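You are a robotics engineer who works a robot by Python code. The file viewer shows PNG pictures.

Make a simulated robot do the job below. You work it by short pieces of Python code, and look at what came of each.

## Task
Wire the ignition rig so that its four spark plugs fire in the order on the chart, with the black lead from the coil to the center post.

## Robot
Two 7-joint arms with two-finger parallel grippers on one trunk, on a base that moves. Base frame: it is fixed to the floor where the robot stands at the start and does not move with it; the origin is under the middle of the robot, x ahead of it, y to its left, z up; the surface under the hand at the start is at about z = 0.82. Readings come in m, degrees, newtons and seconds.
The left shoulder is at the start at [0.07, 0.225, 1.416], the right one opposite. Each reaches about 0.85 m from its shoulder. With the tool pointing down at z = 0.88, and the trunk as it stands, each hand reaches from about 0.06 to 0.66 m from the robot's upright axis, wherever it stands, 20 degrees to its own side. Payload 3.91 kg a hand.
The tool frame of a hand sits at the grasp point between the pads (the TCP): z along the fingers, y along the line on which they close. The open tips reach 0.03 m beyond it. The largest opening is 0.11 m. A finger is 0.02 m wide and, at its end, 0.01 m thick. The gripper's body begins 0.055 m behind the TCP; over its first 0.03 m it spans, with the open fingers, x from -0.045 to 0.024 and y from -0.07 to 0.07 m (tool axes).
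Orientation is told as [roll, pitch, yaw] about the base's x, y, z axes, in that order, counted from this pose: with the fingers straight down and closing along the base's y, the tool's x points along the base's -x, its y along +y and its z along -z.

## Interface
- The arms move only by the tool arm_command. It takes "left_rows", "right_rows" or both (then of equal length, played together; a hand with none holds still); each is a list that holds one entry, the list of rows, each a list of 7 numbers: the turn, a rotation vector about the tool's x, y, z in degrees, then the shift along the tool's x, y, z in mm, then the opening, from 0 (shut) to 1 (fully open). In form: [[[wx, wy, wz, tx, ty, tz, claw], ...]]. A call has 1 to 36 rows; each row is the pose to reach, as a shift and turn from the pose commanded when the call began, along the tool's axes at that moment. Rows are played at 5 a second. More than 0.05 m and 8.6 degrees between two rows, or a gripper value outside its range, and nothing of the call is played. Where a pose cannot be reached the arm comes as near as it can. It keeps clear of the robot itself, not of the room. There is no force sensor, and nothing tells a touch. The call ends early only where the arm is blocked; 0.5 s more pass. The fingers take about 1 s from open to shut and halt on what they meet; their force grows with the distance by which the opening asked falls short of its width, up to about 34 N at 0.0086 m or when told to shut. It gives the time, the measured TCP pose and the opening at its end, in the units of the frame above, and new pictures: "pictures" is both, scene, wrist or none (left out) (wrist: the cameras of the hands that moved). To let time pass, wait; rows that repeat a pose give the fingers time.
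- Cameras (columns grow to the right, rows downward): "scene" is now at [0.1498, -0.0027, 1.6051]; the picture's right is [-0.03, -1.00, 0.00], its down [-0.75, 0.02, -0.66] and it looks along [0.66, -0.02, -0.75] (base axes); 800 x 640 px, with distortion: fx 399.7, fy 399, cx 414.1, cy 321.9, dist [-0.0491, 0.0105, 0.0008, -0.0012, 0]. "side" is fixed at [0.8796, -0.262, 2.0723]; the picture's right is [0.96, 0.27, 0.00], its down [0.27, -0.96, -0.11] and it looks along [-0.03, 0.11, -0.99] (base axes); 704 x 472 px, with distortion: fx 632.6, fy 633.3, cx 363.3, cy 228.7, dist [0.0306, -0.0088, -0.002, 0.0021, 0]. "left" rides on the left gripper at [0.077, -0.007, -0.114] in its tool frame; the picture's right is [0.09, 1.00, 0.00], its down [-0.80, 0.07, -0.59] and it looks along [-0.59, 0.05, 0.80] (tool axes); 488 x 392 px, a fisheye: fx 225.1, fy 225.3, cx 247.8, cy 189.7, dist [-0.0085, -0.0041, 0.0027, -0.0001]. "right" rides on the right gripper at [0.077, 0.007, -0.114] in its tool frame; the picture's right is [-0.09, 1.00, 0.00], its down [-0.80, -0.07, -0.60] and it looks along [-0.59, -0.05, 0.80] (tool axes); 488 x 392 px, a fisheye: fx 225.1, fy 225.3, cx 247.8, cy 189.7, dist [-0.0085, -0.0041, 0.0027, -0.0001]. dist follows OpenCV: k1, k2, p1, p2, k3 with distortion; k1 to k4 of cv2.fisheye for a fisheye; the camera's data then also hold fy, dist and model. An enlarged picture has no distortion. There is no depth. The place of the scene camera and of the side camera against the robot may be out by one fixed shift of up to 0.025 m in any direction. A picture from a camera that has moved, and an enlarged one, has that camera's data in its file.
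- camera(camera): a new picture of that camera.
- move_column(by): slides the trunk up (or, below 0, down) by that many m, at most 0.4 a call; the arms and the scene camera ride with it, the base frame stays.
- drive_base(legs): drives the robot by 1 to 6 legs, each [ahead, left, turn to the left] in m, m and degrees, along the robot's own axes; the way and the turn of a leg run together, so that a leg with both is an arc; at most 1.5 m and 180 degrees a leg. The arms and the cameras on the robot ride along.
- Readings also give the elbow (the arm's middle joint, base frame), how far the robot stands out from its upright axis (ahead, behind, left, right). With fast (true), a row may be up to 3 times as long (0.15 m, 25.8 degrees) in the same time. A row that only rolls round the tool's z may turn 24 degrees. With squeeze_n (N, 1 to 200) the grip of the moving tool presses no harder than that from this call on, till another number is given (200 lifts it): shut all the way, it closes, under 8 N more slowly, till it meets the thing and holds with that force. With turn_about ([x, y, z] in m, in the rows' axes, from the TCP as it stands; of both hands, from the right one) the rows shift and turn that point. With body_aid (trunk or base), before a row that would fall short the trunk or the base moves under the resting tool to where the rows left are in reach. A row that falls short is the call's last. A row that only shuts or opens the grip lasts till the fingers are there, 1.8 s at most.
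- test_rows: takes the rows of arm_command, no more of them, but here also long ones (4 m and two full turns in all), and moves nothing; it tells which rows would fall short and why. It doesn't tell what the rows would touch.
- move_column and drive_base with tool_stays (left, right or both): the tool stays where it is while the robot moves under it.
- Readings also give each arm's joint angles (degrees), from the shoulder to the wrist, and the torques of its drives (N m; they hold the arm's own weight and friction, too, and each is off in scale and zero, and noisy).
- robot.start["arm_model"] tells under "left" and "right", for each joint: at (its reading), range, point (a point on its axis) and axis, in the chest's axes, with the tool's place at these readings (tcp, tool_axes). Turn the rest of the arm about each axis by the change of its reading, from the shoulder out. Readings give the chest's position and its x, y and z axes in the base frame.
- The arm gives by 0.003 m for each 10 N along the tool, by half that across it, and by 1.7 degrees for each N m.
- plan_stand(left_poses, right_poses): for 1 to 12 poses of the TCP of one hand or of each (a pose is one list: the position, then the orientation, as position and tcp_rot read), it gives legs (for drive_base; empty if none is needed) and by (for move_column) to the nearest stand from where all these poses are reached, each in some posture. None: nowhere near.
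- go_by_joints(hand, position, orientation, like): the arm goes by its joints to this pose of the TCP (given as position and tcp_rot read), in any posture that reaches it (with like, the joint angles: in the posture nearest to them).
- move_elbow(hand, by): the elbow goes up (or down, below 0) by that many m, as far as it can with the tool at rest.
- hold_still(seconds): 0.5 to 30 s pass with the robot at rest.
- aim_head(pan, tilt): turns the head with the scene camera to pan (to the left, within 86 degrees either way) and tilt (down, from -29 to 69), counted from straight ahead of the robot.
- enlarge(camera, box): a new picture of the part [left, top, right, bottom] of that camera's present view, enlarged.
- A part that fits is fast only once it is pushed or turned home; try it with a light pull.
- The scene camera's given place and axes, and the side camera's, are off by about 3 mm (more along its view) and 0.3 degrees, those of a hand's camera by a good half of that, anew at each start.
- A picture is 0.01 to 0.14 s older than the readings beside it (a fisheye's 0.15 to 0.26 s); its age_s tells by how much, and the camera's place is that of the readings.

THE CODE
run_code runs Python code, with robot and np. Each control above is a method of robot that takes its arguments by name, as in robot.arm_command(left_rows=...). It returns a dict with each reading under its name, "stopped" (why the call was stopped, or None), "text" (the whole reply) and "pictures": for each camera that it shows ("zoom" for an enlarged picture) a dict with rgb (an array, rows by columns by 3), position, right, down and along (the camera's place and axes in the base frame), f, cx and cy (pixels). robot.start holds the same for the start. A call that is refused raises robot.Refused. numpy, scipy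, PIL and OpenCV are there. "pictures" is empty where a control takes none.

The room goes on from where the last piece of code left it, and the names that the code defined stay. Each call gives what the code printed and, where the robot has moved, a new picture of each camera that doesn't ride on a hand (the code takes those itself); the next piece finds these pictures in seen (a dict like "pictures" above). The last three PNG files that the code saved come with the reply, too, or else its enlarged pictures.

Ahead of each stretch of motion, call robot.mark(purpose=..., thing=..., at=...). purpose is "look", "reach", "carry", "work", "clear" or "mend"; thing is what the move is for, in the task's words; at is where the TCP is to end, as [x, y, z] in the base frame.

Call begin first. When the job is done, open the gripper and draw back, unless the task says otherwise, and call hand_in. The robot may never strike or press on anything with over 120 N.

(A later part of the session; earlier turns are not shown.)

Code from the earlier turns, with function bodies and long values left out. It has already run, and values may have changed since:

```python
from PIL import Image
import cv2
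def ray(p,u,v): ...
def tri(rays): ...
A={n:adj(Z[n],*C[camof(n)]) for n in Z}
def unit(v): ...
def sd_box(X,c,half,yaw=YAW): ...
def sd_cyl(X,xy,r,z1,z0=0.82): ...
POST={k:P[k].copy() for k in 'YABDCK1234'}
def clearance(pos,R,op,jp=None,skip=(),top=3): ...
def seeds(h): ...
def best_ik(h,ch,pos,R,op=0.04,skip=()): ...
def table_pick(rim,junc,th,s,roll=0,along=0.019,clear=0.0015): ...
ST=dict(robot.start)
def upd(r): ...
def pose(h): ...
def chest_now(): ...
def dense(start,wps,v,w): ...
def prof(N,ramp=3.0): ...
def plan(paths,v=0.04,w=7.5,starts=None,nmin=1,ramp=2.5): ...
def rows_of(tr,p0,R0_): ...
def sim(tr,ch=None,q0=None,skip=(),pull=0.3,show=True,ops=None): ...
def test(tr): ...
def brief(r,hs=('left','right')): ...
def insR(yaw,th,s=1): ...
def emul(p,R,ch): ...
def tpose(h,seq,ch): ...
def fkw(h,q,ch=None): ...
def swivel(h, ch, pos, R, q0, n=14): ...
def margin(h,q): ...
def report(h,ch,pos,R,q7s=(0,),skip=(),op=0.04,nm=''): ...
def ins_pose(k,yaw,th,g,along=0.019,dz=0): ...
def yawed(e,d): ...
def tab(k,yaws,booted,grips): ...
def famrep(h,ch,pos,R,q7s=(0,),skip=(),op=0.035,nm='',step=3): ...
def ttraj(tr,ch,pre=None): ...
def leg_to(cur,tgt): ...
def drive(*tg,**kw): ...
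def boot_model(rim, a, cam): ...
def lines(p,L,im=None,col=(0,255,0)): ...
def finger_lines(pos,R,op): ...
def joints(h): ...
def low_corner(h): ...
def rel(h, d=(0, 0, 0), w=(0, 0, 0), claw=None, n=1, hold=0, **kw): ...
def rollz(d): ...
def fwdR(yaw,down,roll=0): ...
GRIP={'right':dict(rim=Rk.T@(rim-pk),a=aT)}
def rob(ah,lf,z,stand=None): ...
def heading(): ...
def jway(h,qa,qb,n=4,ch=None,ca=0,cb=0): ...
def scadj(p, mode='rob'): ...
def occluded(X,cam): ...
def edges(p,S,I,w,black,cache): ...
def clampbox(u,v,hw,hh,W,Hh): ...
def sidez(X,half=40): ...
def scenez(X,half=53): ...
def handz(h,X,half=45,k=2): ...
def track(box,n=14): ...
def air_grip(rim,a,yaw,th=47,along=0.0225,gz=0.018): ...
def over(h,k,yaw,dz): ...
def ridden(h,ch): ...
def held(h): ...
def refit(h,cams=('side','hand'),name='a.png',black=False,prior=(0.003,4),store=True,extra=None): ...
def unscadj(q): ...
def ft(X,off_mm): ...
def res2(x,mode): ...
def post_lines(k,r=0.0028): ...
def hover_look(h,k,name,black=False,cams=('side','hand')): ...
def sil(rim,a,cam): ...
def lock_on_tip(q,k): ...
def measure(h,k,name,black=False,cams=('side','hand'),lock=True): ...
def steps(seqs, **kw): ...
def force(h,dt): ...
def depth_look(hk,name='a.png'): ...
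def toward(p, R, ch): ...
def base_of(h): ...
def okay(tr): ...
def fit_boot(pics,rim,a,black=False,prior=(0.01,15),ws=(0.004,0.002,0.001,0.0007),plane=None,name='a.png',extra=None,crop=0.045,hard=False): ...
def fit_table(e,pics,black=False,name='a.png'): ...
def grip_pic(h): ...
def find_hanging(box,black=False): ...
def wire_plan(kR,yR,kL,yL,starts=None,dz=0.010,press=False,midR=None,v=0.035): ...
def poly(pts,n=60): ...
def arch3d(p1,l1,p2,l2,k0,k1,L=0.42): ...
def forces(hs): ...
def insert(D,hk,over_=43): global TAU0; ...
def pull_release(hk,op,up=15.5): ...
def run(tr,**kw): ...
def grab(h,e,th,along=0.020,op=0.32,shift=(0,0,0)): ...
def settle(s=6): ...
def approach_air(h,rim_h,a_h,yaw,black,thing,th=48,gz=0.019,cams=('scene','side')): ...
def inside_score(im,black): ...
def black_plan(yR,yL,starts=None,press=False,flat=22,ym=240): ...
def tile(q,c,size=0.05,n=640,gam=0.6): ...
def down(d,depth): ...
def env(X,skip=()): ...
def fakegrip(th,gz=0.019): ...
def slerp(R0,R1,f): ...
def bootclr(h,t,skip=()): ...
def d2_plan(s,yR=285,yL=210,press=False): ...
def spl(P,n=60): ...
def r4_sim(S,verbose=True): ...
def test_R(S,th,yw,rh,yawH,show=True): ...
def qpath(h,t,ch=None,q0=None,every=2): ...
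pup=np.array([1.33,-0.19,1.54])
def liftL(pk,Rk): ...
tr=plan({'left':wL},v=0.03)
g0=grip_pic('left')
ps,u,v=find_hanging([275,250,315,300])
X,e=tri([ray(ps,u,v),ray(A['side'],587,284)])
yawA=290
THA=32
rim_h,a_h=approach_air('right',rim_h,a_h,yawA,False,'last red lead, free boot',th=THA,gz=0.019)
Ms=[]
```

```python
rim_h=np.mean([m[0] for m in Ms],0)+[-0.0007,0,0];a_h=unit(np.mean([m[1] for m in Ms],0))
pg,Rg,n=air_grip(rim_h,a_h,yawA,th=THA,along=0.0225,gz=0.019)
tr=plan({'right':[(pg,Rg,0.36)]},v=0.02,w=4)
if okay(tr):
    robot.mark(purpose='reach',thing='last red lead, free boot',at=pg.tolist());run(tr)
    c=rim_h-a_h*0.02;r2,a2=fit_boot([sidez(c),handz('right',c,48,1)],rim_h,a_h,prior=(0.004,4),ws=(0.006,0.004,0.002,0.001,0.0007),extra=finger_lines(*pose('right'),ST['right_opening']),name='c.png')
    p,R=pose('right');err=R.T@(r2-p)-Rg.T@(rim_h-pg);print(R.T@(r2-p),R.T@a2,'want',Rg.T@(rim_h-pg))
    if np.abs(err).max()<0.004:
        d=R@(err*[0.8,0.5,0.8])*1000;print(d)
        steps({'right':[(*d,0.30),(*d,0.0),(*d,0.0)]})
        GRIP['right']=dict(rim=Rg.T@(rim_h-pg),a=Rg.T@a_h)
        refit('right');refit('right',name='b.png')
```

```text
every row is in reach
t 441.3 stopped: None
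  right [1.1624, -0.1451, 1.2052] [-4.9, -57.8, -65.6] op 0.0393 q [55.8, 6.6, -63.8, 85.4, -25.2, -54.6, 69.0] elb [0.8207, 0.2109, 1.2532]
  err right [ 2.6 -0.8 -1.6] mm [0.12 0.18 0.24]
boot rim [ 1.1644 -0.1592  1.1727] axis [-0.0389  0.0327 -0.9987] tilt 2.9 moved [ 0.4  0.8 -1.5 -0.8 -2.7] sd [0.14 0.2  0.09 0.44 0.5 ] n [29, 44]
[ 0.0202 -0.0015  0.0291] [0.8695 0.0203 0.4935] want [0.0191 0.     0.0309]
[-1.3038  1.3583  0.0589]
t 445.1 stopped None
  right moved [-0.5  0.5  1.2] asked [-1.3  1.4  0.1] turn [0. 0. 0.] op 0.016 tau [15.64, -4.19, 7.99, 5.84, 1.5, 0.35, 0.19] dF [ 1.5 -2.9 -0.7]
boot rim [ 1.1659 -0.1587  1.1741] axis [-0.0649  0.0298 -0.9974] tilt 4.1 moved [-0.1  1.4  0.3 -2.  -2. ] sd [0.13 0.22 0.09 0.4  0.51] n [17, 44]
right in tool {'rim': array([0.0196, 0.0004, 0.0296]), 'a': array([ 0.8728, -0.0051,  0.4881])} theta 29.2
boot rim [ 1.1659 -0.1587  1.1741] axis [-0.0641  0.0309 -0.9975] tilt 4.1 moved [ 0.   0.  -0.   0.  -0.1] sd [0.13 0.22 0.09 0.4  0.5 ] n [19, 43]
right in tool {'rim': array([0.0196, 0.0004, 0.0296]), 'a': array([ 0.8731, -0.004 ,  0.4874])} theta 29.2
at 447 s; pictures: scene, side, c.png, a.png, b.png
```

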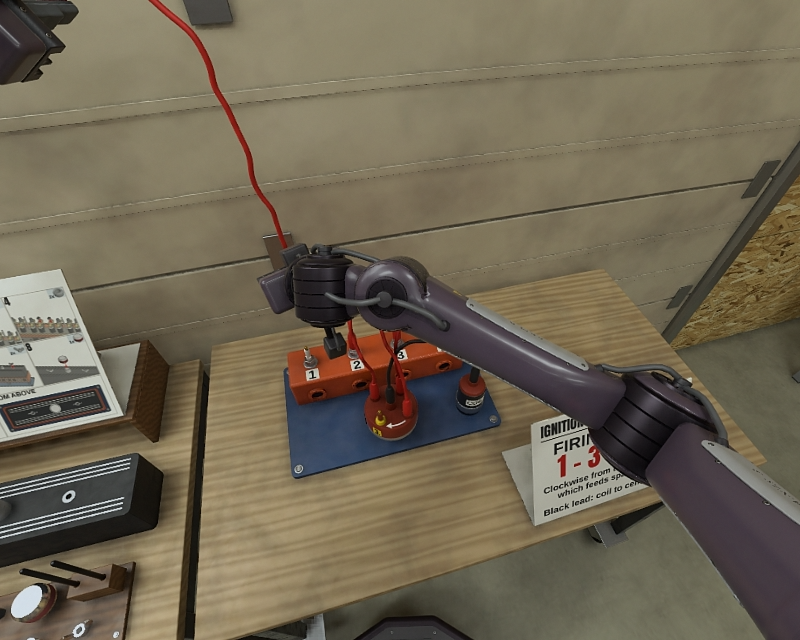

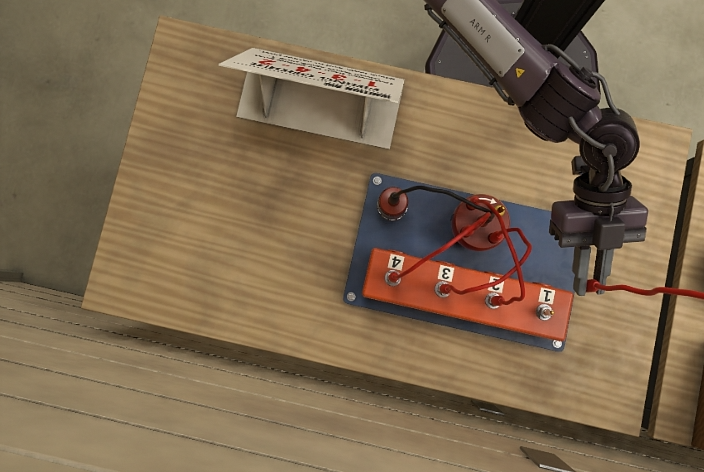

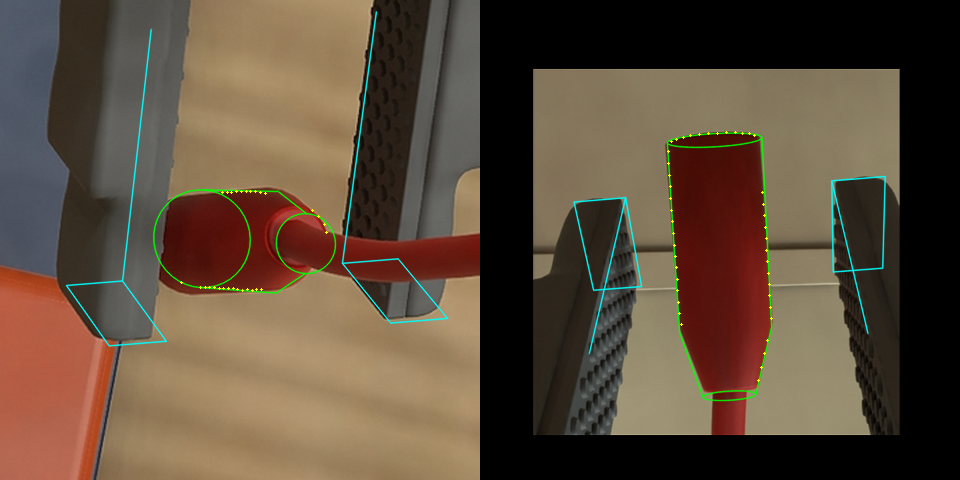

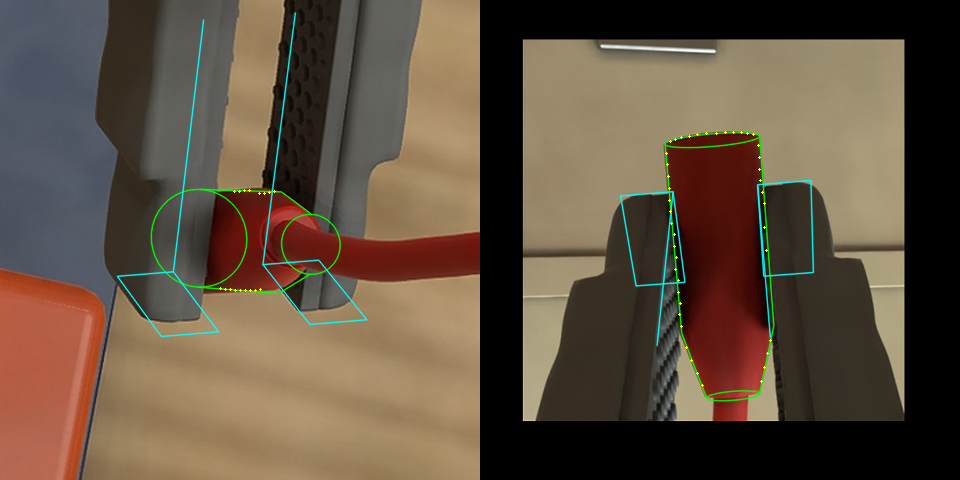

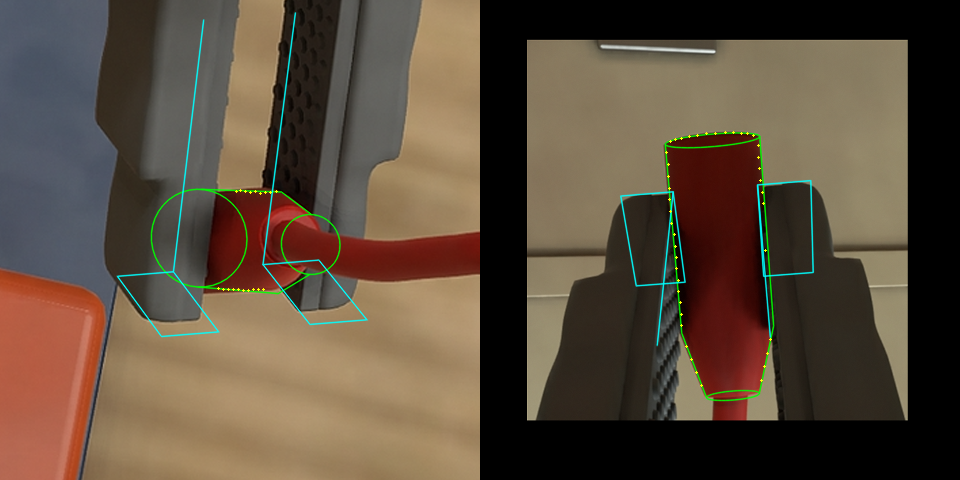

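```python
t_=np.radians(31.5);GRIP['right']=dict(rim=np.array([0.0192,0,0.0305]),a=np.array([np.cos(t_),0,np.sin(t_)]));print(GRIP['left'])
def y1_plan(yR=255,yL=222,press=False):
    l0,L0=pose('left');r0,R0=pose('right')
    p1,R1=over('left','1',yL,0.01);pY,RY=over('right','Y',yR,0.01)
    wL=[(np.array([1.30,-0.215,1.36]),slerp(L0,R1,0.45),0),(np.array([1.245,-0.195,1.17]),slerp(L0,R1,0.85),0),(p1+[0.005,0.002,0.06],R1,0),(p1,R1,0)]
    wR=[(np.array([1.14,-0.06,1.19]),slerp(R0,RY,0.3),0),(np.array([1.10,0.005,1.11]),slerp(R0,RY,0.75),0),(pY+[0.006,0.010,0.055],RY,0),(pY,RY,0)]
    if press: wL.append((p1-[0,0,.042],R1,0));wR.append((pY-[0,0,.042],RY,0))
    return plan({'left':wL,'right':wR},v=0.035)
t=y1_plan(press=True);sim(t,skip=('Y','1'),pull=0.05);print(bootclr('left',t['left'],('1',)),bootclr('right',t['right'],('Y',)));okay(t)
print('sep',np.round([np.linalg.norm(a[0]-b[0]) for a,b in zip(t['left'],t['right'])],2))
qpath('left',t['left'],every=3);qpath('right',t['right'],every=3)
```

```text
{'rim': array([0.0184, 0.    , 0.0304]), 'a': array([0.9521, 0.    , 0.3057])}
left 20 rows err 0.0 limit margin 33 q [ 41.  43. -83.  62.  16.  19.  65.] elbow [1.49 0.19 1.24] [(('fing', 'block'), (0.031, 19)), (('body', 'block'), (0.046, 19)), (('fing', 'p2'), (0.067, 18)), (('fing', 'archD2'), (0.07, 16))]
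right 20 rows err 0.0 limit margin 28 q [  56.    7. -118.   77.   14.  -75.  106.] elbow [0.82 0.22 1.24] [(('fing', 'pC'), (0.009, 17)), (('fing', 'cap'), (0.012, 19)), (('fing', 'archCK'), (0.013, 15)), (('fing', 'pD'), (0.022, 17))]
between arms 0.14 17
[('block', (0.019, 19)), ('p2', (0.076, 17)), ('archD2', (0.078, 17))] [('cap', (0.0, 19)), ('pC', (0.019, 16)), ('archCK', (0.024, 16))]
every row is in reach
sep [0.37 0.36 0.34 0.32 0.31 0.31 0.3  0.3  0.3  0.29 0.29 0.27 0.26 0.24 0.23 0.22 0.21 0.21 0.21 0.21]
0 [ 1.326 -0.194  1.533] [ 97.  71. -63. 107. -51. -28.  52.] [1.58 0.21 1.44] 0.0
3 [ 1.316 -0.209  1.448] [ 88.  75. -66. 107. -39. -21.  57.] [1.59 0.22 1.42] 0.0
6 [ 1.297 -0.215  1.348] [ 77.  76. -71. 105. -25. -12.  61.] [1.59 0.23 1.4 ] 0.0
9 [ 1.27  -0.206  1.25 ] [ 67.  73. -76. 102. -12.  -5.  64.] [1.59 0.22 1.38] 0.0
12 [ 1.239 -0.192  1.153] [ 57.  66. -80.  94.  -0.   3.  67.] [1.57 0.21 1.34] 0.0
15 [ 1.211 -0.178  1.056] [ 48.  56. -83.  82.   9.  10.  67.] [1.54 0.19 1.29] 0.0
18 [ 1.207 -0.18   0.97 ] [ 42.  44. -83.  64.  15.  18.  65.] [1.49 0.19 1.24] 0.0
19 [ 1.207 -0.18   0.963] [ 41.  43. -83.  62.  16.  19.  65.] [1.49 0.19 1.24] 0.0
0 [ 1.161 -0.14   1.206] [ 56.   7. -64.  85. -25. -55.  69.] [0.82 0.21 1.25] 0.0
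3 [ 1.149 -0.087  1.199] [ 53.  12. -69.  98. -20. -66.  73.] [0.8  0.23 1.24] 0.0
6 [ 1.128 -0.033  1.173] [ 55.  17. -82. 107.  -8. -77.  81.] [0.77 0.23 1.25] 0.0
9 [1.106 0.002 1.124] [ 62.  18. -99. 109.   2. -85.  92.] [0.77 0.22 1.27] 0.0
12 [ 1.083 -0.005  1.066] [  62.   15. -107.  100.    7.  -87.  101.] [0.78 0.21 1.27] 0.0
15 [ 1.072 -0.019  1.004] [  60.   11. -112.   89.   10.  -81.  105.] [0.8  0.21 1.26] 0.0
18 [ 1.071 -0.021  0.949] [  56.    7. -118.   78.   14.  -76.  107.] [0.82 0.22 1.24] 0.0
19 [ 1.071 -0.021  0.945] [  56.    7. -118.   77.   14.  -75.  106.] [0.82 0.22 1.24] 0.0
at 451 s; pictures: scene, side
```

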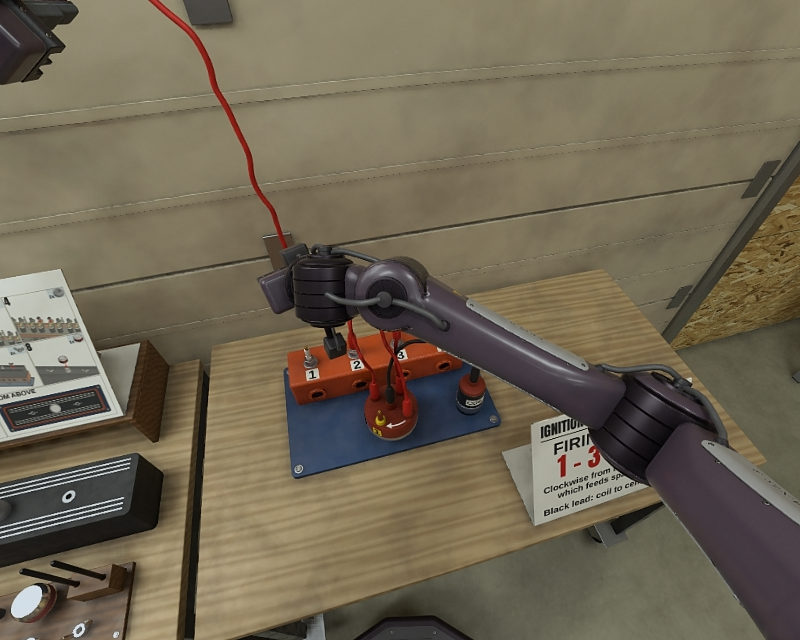

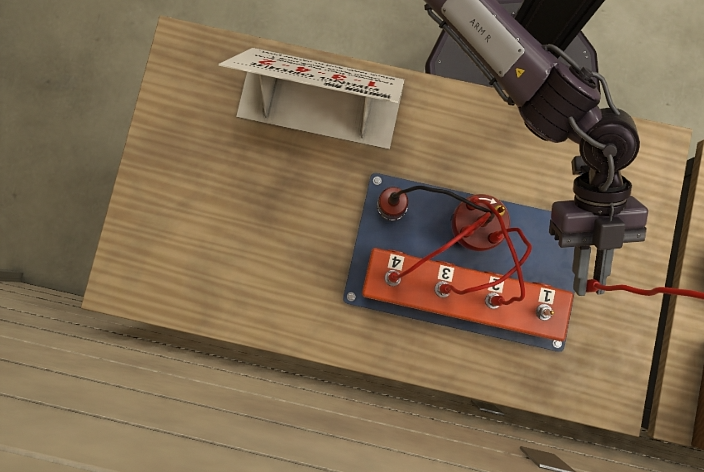

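```python
def y1_plan(yR=255,yL=222,press=False):
    l0,L0=pose('left');r0,R0=pose('right')
    p1,R1=over('left','1',yL,0.01);pY,RY=over('right','Y',yR,0.01)
    wL=[(np.array([1.285,-0.195,1.36]),slerp(L0,R1,0.45),0),(np.array([1.232,-0.178,1.17]),slerp(L0,R1,0.85),0),(p1+[0.003,0.002,0.06],R1,0),(p1,R1,0)]
    wR=[(np.array([1.142,-0.075,1.185]),slerp(R0,RY,0.3),0),(np.array([1.108,-0.015,1.11]),slerp(R0,RY,0.75),0),(pY+[0.007,0.008,0.055],RY,0),(pY,RY,0)]
    if press: wL.append((p1-[0,0,.042],R1,0));wR.append((pY-[0,0,.042],RY,0))
    return plan({'left':wL,'right':wR},v=0.033)
tr=y1_plan();sim(tr,skip=('Y','1'),pull=0.05);bc=bootclr('right',tr['right'],('Y',));print(bc)
print('sep',np.round([np.linalg.norm(a[0]-b[0]) for a,b in zip(tr['left'],tr['right'])],2))
if okay(tr) and bc[0][1][0]>0.012:
    robot.mark(purpose='carry',thing='last red lead (yellow post to plug 1)',at=tr['right'][-1][0].tolist())
    run(tr);print(ST['left_opening'],ST['right_opening'])
    dR,aR=measure('right','Y','a.png',cams=('side','hand','left'))
    dL,aL=measure('left','1','b.png',cams=('side','hand','scene'))
```

```text
left 20 rows err 0.0 limit margin 33 q [ 45.  49. -84.  72.  13.  14.  66.] elbow [1.51 0.19 1.26] [(('fing', 'archD2'), (0.07, 18)), (('fing', 'p2'), (0.071, 19)), (('fing', 'block'), (0.073, 19)), (('cam', 'block'), (0.096, 17))]
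right 20 rows err 0.0 limit margin 29 q [  59.   10. -114.   85.   14.  -79.  103.] elbow [0.81 0.22 1.25] [(('fing', 'archCK'), (0.013, 18)), (('fing', 'pC'), (0.014, 18)), (('fing', 'archD2'), (0.023, 18)), (('fing', 'archA3'), (0.042, 14))]
between arms 0.14 19
[('pC', (0.019, 18)), ('archCK', (0.024, 18)), ('pA', (0.035, 19))]
sep [0.37 0.36 0.34 0.32 0.3  0.29 0.28 0.28 0.27 0.26 0.25 0.24 0.24 0.23 0.23 0.22 0.22 0.21 0.21 0.21]
every row is in reach
t 459.7 stopped: None
  left [1.2082, -0.1776, 1.0059] [0.1, -72.2, -138.3] op 0.0155 q [46.2, 50.4, -87.2, 73.8, 15.3, 13.5, 67.2] elb [1.5131, 0.185, 1.2713]
  right [1.0704, -0.0178, 0.9879] [0.6, -58.8, -105.7] op 0.016 q [59.5, 10.1, -115.4, 86.8, 13.0, -80.4, 105.1] elb [0.8029, 0.2157, 1.2566]
  err left [0.8 2.4 1.1] mm [-0.02 -0.02 -0.2 ]
  err right [-0.6  3.   1.1] mm [-0.37 -0.22 -0.19]
0.0155 0.016
tip Y size mm [6.5 9.9] cam shift [-1.   0.1  0.6]
tip Y size mm [10.6 13.5] cam shift [-0.  -1.1 -1.7]
boot rim [ 1.0656 -0.035   0.9547] axis [-0.0026 -0.0272 -0.9996] tilt 1.6 moved [-0.7 -1.6 -1.   0.   1.2] sd [0.1  0.07 0.07 0.24 0.15] n [19, 23, 30]
right Y rim-tip mm [-1.3  1.2 10.2] by readings [-0.5  2.8 11.2]
tip 1 size mm [6.8 9.5] cam shift [-1.3  1.3 -0.5]
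tip 1 size mm [4.6 7. ] cam shift [-0.2 -0.8  0.6]
boot rim [ 1.189  -0.1934  0.9792] axis [ 0.0175  0.0098 -0.9998] tilt 1.2 moved [-1.9 -0.2  0.2  0.7 -0.9] sd [0.14 0.15 0.09 0.24 0.36] n [17, 32, 4]
left 1 rim-tip mm [-1.2  2.2 11.3] by readings [ 0.7  2.4 11.1]
at 460 s; pictures: scene, side, a.png, b.png
```

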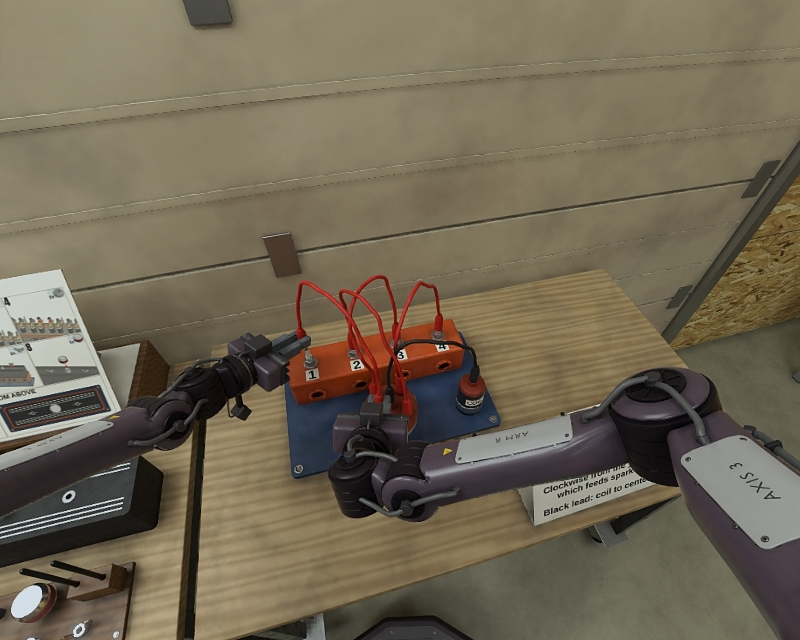

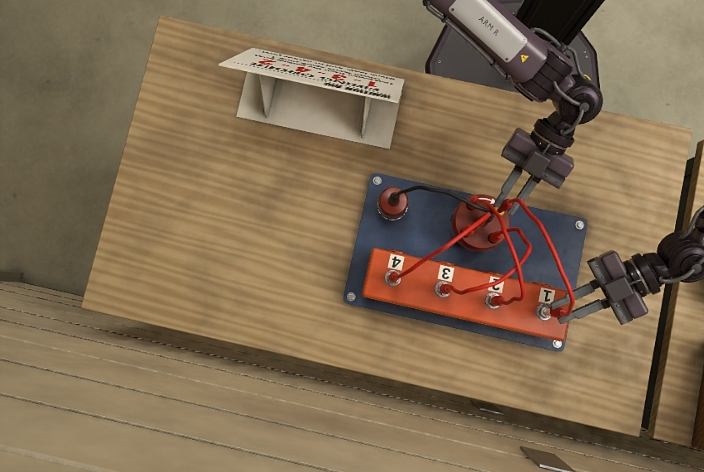

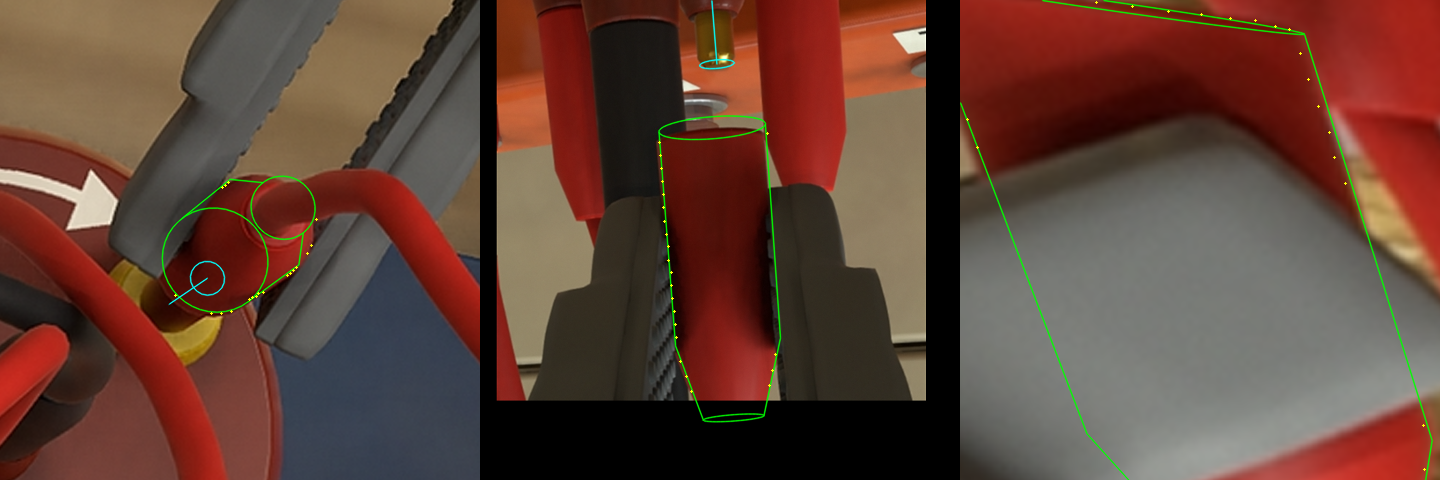

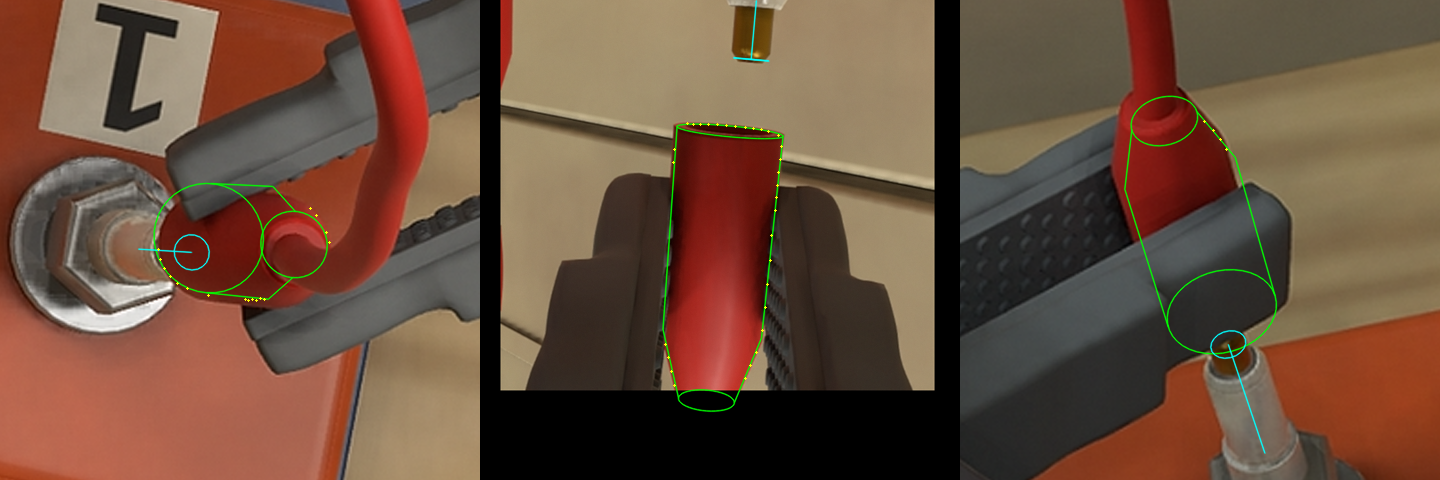

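```python
dR,aR=measure('right','Y','c.png',cams=('side','hand'))
dL,aL=measure('left','1','c.png',cams=('side','hand'))
hover_look('right','Y','a.png',cams=('side','hand'))
hover_look('left','1','b.png',cams=('side','hand'))
z1=handz('left',POST['Y']+[0,0,0.006],33,1);z2=handz('right',POST['1']+[0,0,0.006],33,1)
def ov(z,h,k):
    im=lines(z,boot_model(*held(h),z['position']));return lines(z,post_lines(k),im,(0,255,255))
Image.fromarray(np.hstack([cv2.resize(ov(z1,'right','Y'),(700,700),interpolation=cv2.INTER_CUBIC),cv2.resize(ov(z2,'left','1'),(700,700),interpolation=cv2.INTER_CUBIC)])).save('c.png')
print(z1['position'],z2['position'],z1['rgb'].shape)
```

```text
tip Y size mm [ 6.5 10.1] cam shift [-1.   0.1  0.6]
boot rim [ 1.0647 -0.0363  0.956 ] axis [-0.0007 -0.0007 -1.    ] tilt 0.1 moved [-1.7 -2.8  0.3 -0.4 -0.2] sd [0.11 0.14 0.08 0.21 0.37] n [40, 32]
right Y rim-tip mm [-2.2 -0.  11.5] by readings [-0.5  2.8 11.2]
tip 1 size mm [6.8 9.5] cam shift [-1.3  1.3 -0.5]
boot rim [ 1.1882 -0.1939  0.9794] axis [ 0.0212  0.017  -0.9996] tilt 1.6 moved [-2.7 -0.8  0.3  0.8 -1.3] sd [0.22 0.15 0.11 0.37 0.44] n [30, 35]
left 1 rim-tip mm [-1.9  1.6 11.4] by readings [ 0.7  2.4 11.1]
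right rim - tip (mm) [-0.5  2.8 11.2] axis [ 0.0039 -0.0065 -1.    ]
left rim - tip (mm) [ 0.7  2.4 11.1] axis [ 0.0004 -0.0004 -1.    ]
[ 1.3032 -0.0858  0.9673] [1.1128 0.1112 0.981 ] (488, 488, 3)
at 460 s; pictures: a.png, b.png, c.png
```

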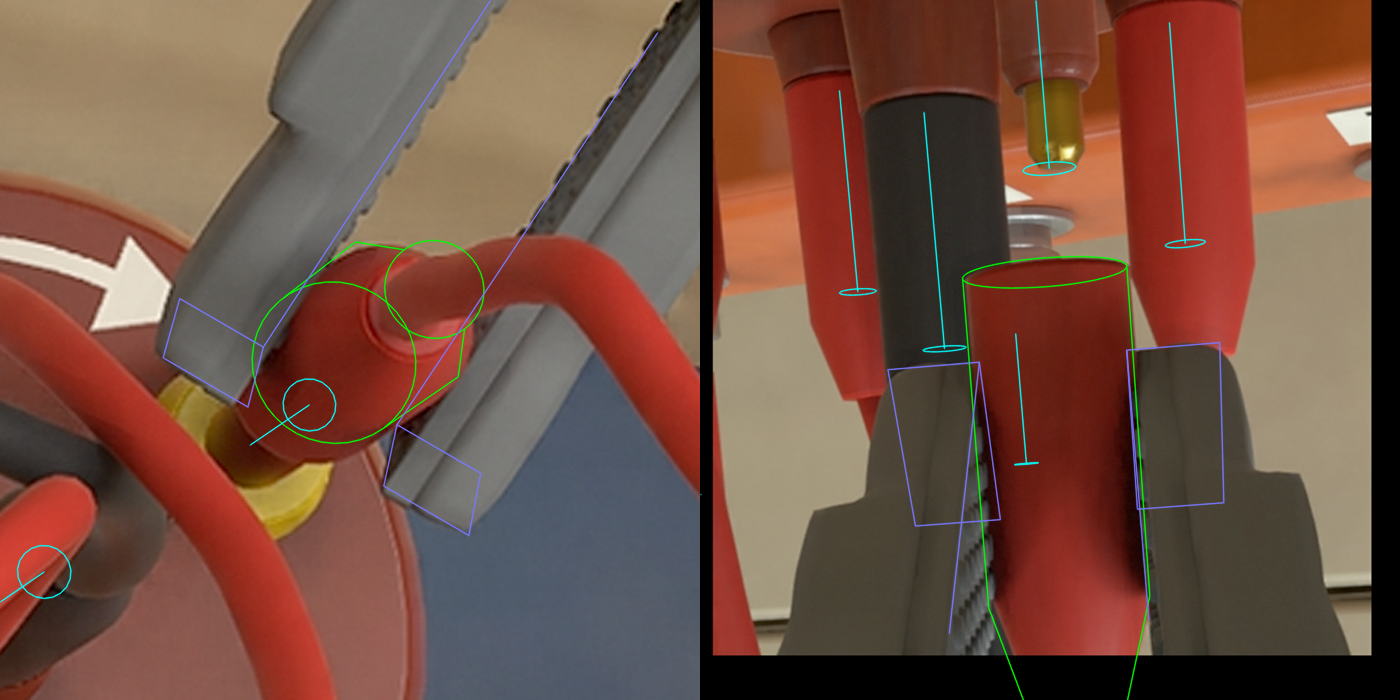

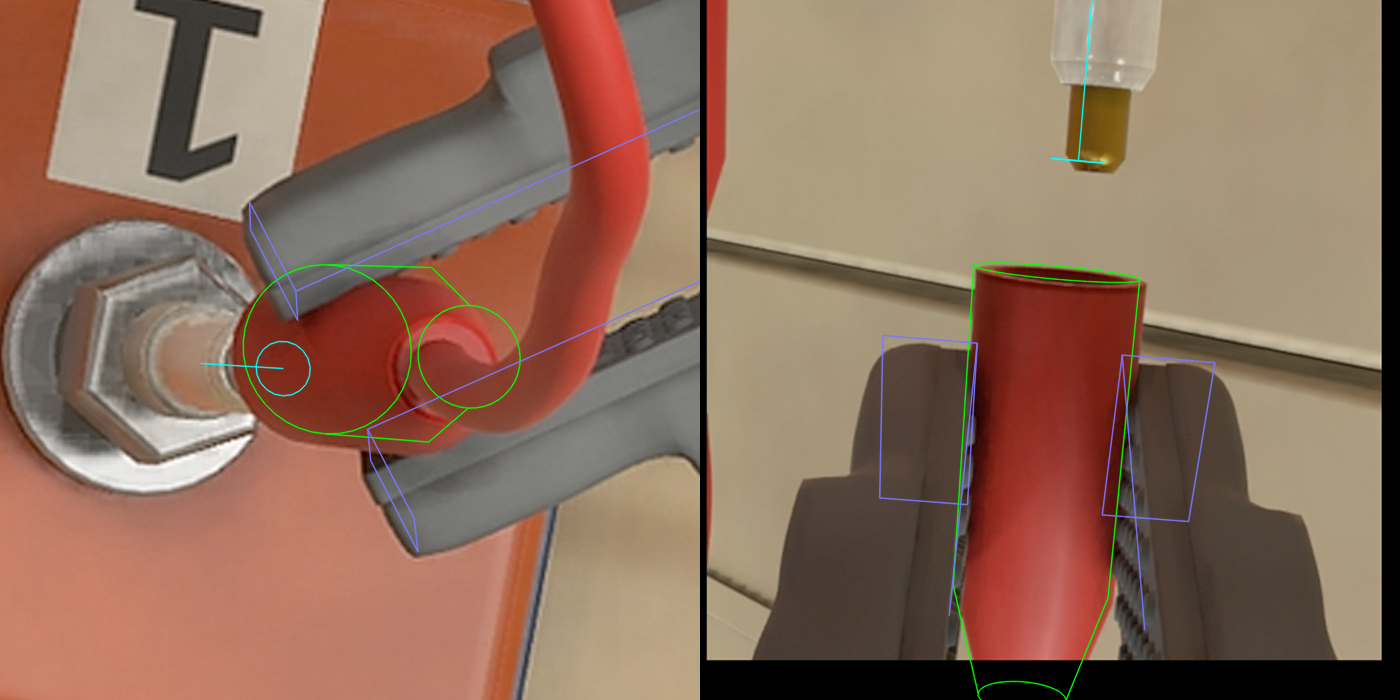

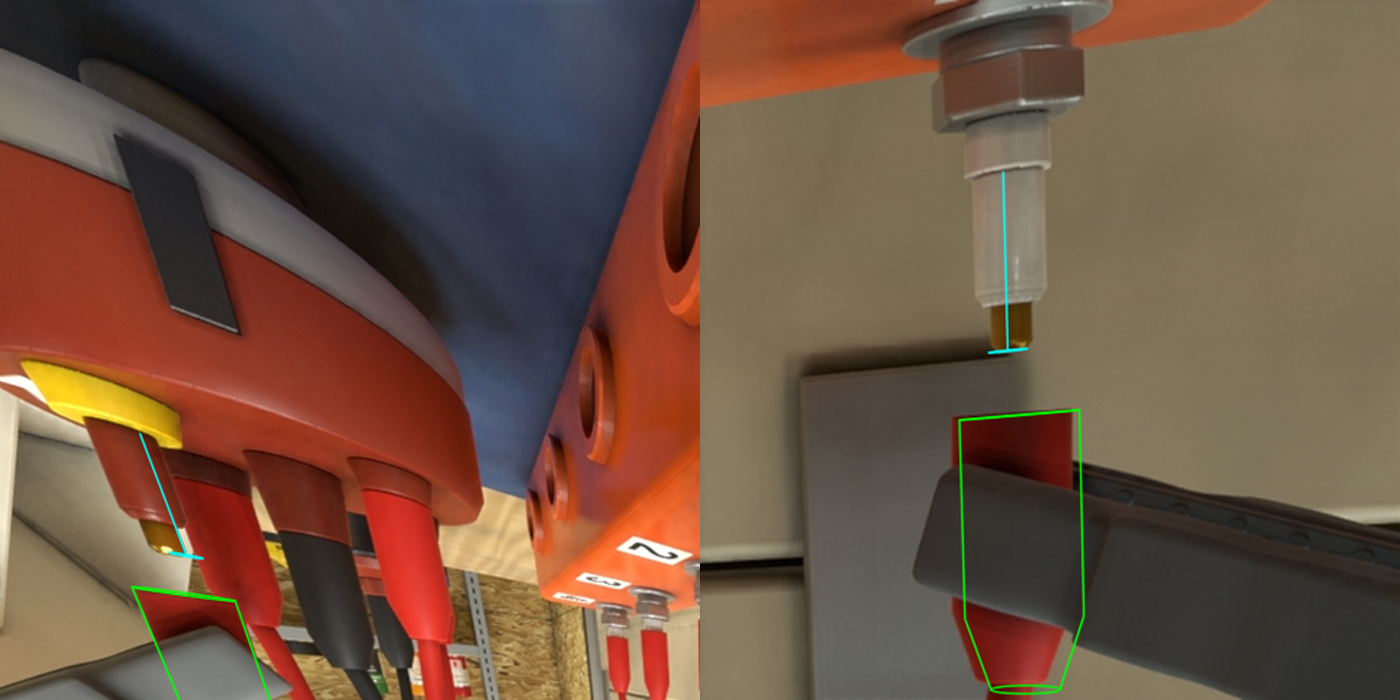

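```python
robot.mark(purpose='work',thing='press boots onto yellow post and spark plug 1',at=(pose('right')[0]-[0,0,0.043]).tolist())
insert({'right':np.array([-2.1,-0.2,11.4])/1000,'left':np.array([-1.2,2.5,11.3])/1000},[('right','Y'),('left','1')],over_=42)
```

```text
t 461.9 stopped None
  right moved [  3.2   0.6 -30.5] asked [  2.1   0.2 -31.4] turn [-0.3 -0.2 -0.1] op 0.016 tau [9.66, -2.54, 5.89, 3.38, 0.64, 0.08, 0.12] dF [-1.3  0.4  7.2]
  left moved [  1.7  -2.5 -22.7] asked [  1.2  -2.5 -31.3] turn [-0.7  1.  -0.2] op 0.0155 tau [7.51, 6.82, 2.71, -1.4, -0.92, -1.52, -0.23] dF [-2.2  3.1 13.2]
   right force since hover [-1.3  0.4  7.2]
   left force since hover [-2.2  3.1 13.2]
lag {'right': np.float64(0.900000000000027), 'left': np.float64(8.599999999999948)}
at 462 s; pictures: scene, side, a.png
```

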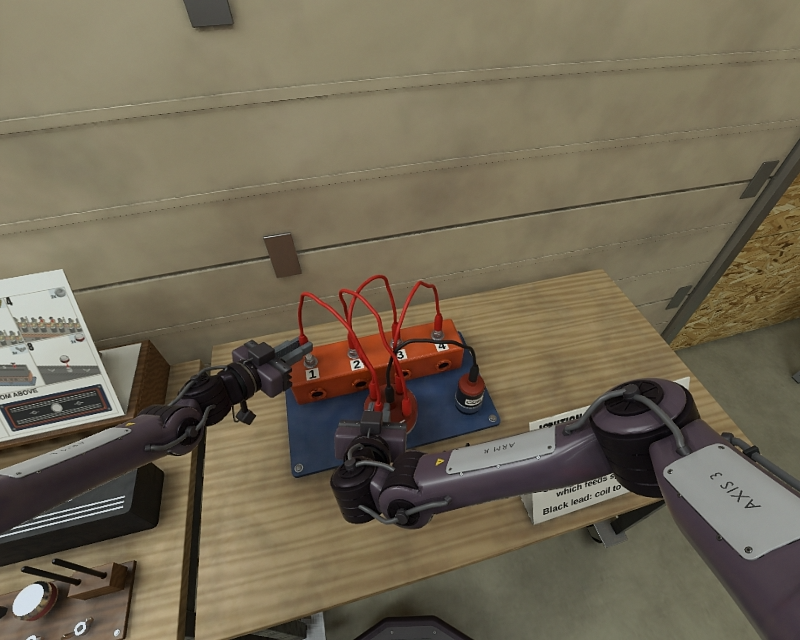

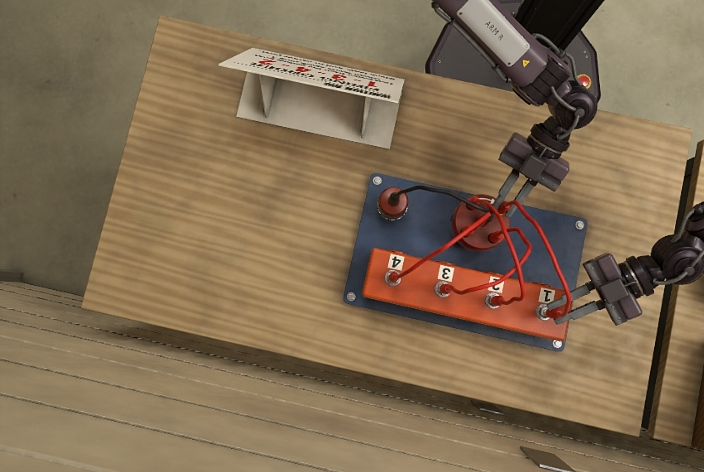

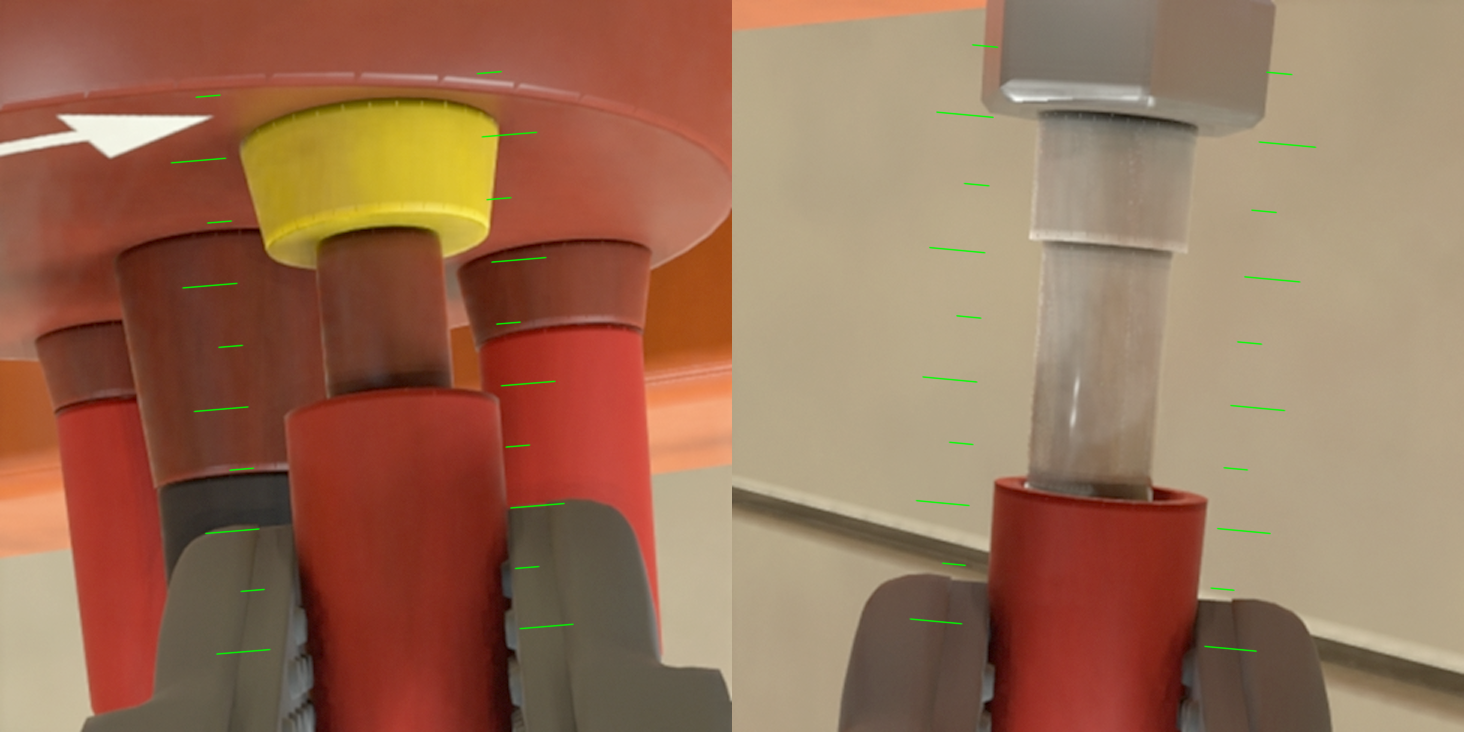

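```python
z2=handz('right',POST['1']+[0,0,0.002],20,1);z1=handz('left',POST['1']+[0,0,0.0],40,1)
Image.fromarray(np.hstack([cv2.resize(ov(z1,'left','1'),(700,700),interpolation=cv2.INTER_CUBIC),cv2.resize(ov(z2,'left','1'),(700,700),interpolation=cv2.INTER_CUBIC)])).save('c.png')
hover_look('left','1','b.png',cams=('side','scene'))
print(held('left'),POST['1'],pose('left'),ST['left_joint angles'])
```

```text
left rim - tip (mm) [  1.9  -0.3 -11.1] axis [-0.017  -0.0124 -0.9998]
(array([ 1.192 , -0.1959,  0.9569]), array([-0.017 , -0.0124, -0.9998])) [ 1.1901 -0.1956  0.968 ] (array([ 1.2099, -0.1801,  0.9832]), array([[ 0.2123,  0.6641, -0.7168],
       [ 0.1912, -0.7476, -0.636 ],
       [-0.9583, -0.002 , -0.2857]])) [43.6, 45.8, -86.2, 65.8, 17.7, 18.2, 67.1]
at 462 s; pictures: c.png, b.png
```

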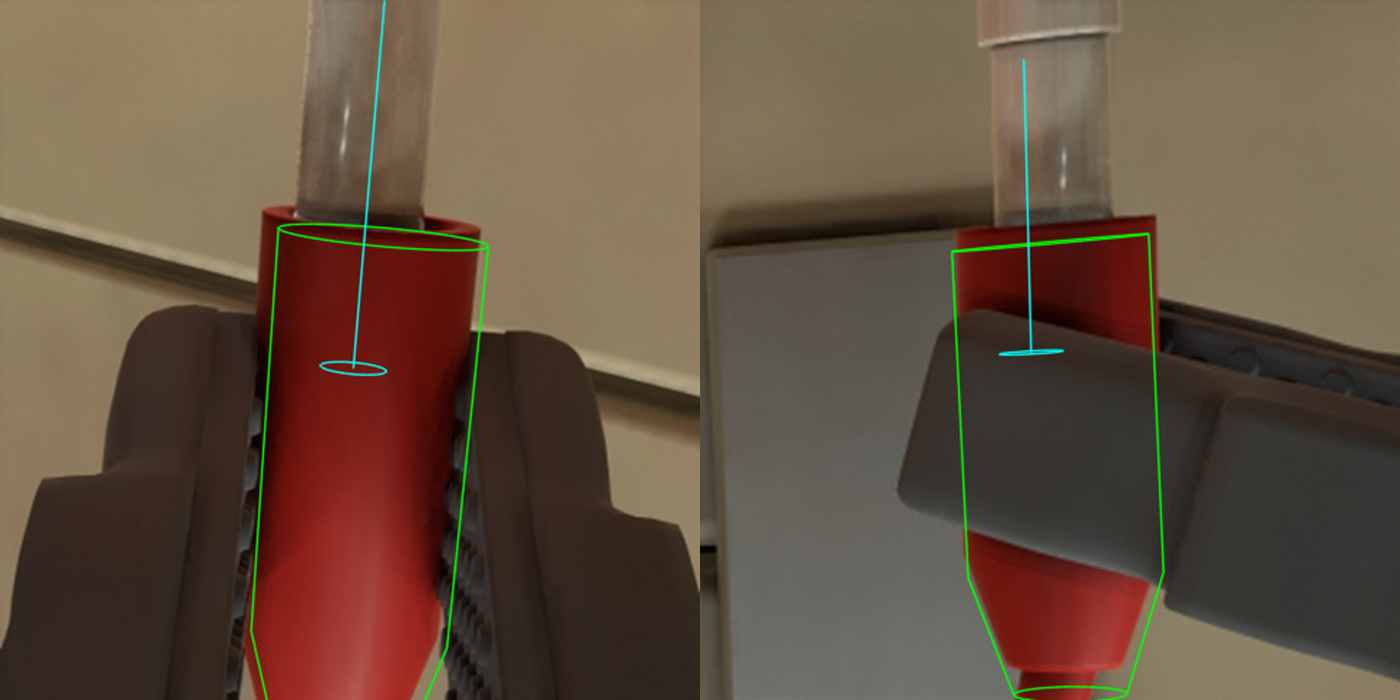

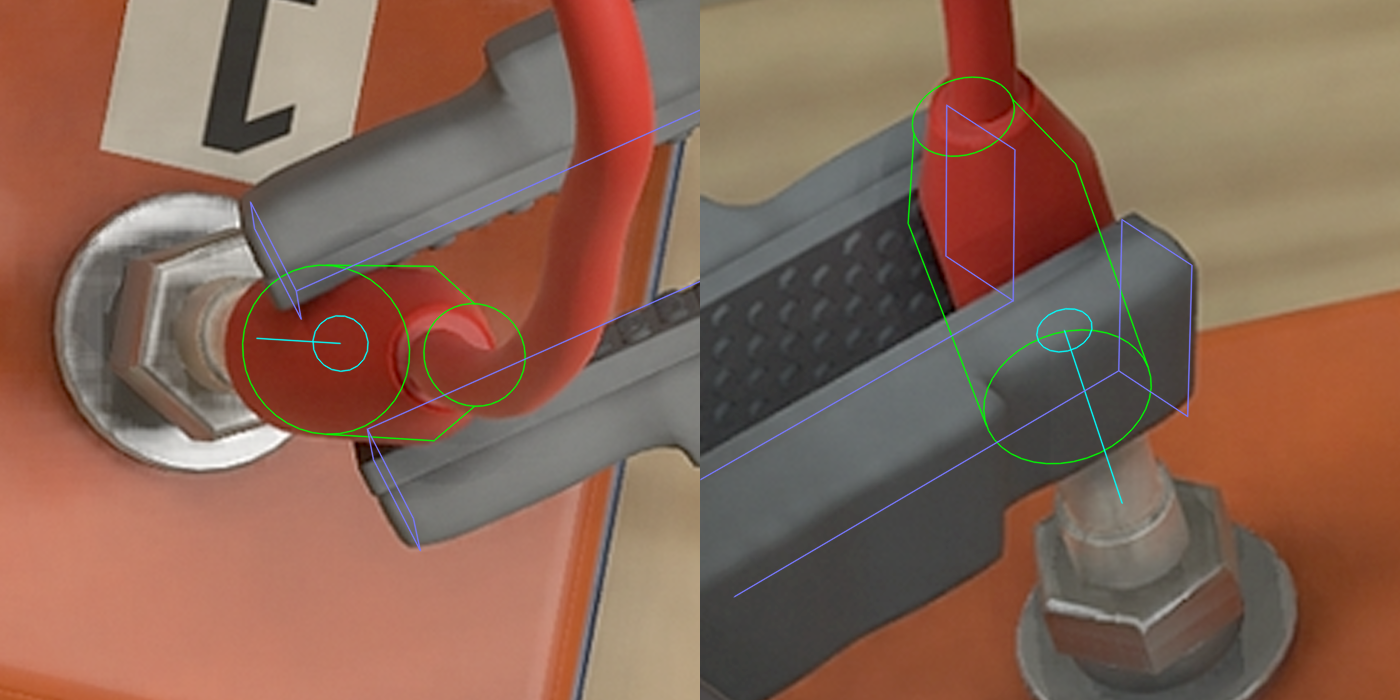

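```python
robot.mark(purpose='mend',thing='centre boot on spark plug 1',at=(pose('left')[0]+[-0.0004,0.0007,-0.008]).tolist())
steps({'left':[(0,0,5,0),(-0.4,0.7,9,0),(-0.4,0.7,9,0),(-0.4,0.7,6,0),(-0.4,0.7,3,0),(-0.4,0.7,0,0),(-0.4,0.7,0,0)]});forces(['left']);depth_look([('left','1')])
```

```text
t 463.5 stopped None
  left moved [-0.1 -0.1 -6.9] asked [-0.4  0.7  0. ] turn [ 0.6 -0.7 -0. ] op 0.0155 tau [13.24, 5.99, 6.56, 1.38, 1.47, -0.44, -0.19] dF [  0.5  -2.  -11. ]
   left force since hover [-1.7  1.   2.2]
at 464 s; pictures: scene, side, a.png
```

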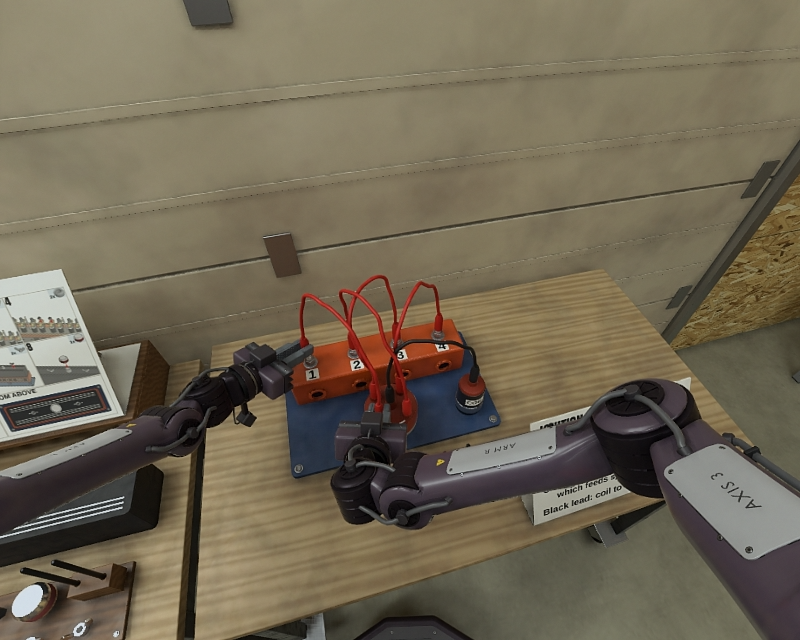

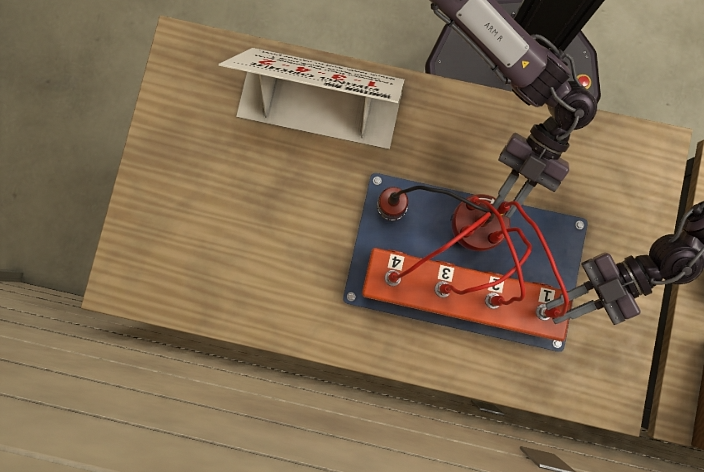

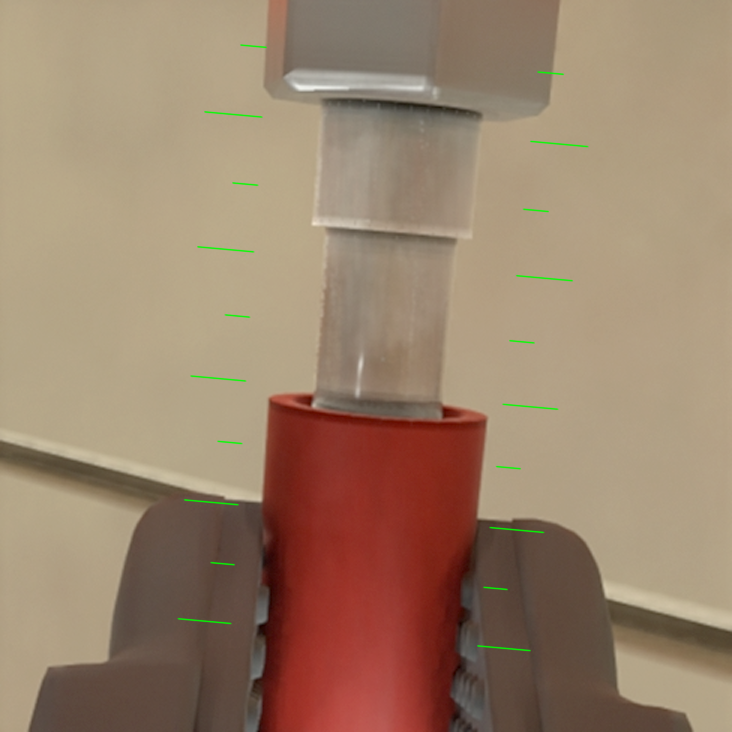

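```python
robot.mark(purpose='work',thing='press boots onto yellow post and spark plug 1',at=(pose('right')[0]-[0,0,0.013]).tolist())
steps({'right':[(0,0,-z,0) for z in np.r_[np.linspace(4,22,6),22]],'left':[(0,0,-z,0) for z in np.r_[np.linspace(4,25,6),25]]});forces(['right','left']);depth_look([('right','Y'),('left','1')])
```

```text
t 465.0 stopped None
  right moved [  0.   -0.2 -10.5] asked [  0.   0. -22.] turn [-1.1  0.2 -0.6] op 0.016 tau [0.12, -1.7, -0.83, 3.04, -1.41, 1.83, 0.35] dF [-3.6  1.9 27.2]
  left moved [ -0.6   0.3 -12.8] asked [  0.   0. -25.] turn [-1.3  0.7  0.1] op 0.0155 tau [3.85, 5.23, 0.13, -0.63, -2.24, -1.57, -0.18] dF [ 1.4  0.2 16.1]
   right force since hover [-4.7  2.2 30.3]
   left force since hover [-0.1  1.5 18.4]
at 465 s; pictures: scene, side, a.png
```

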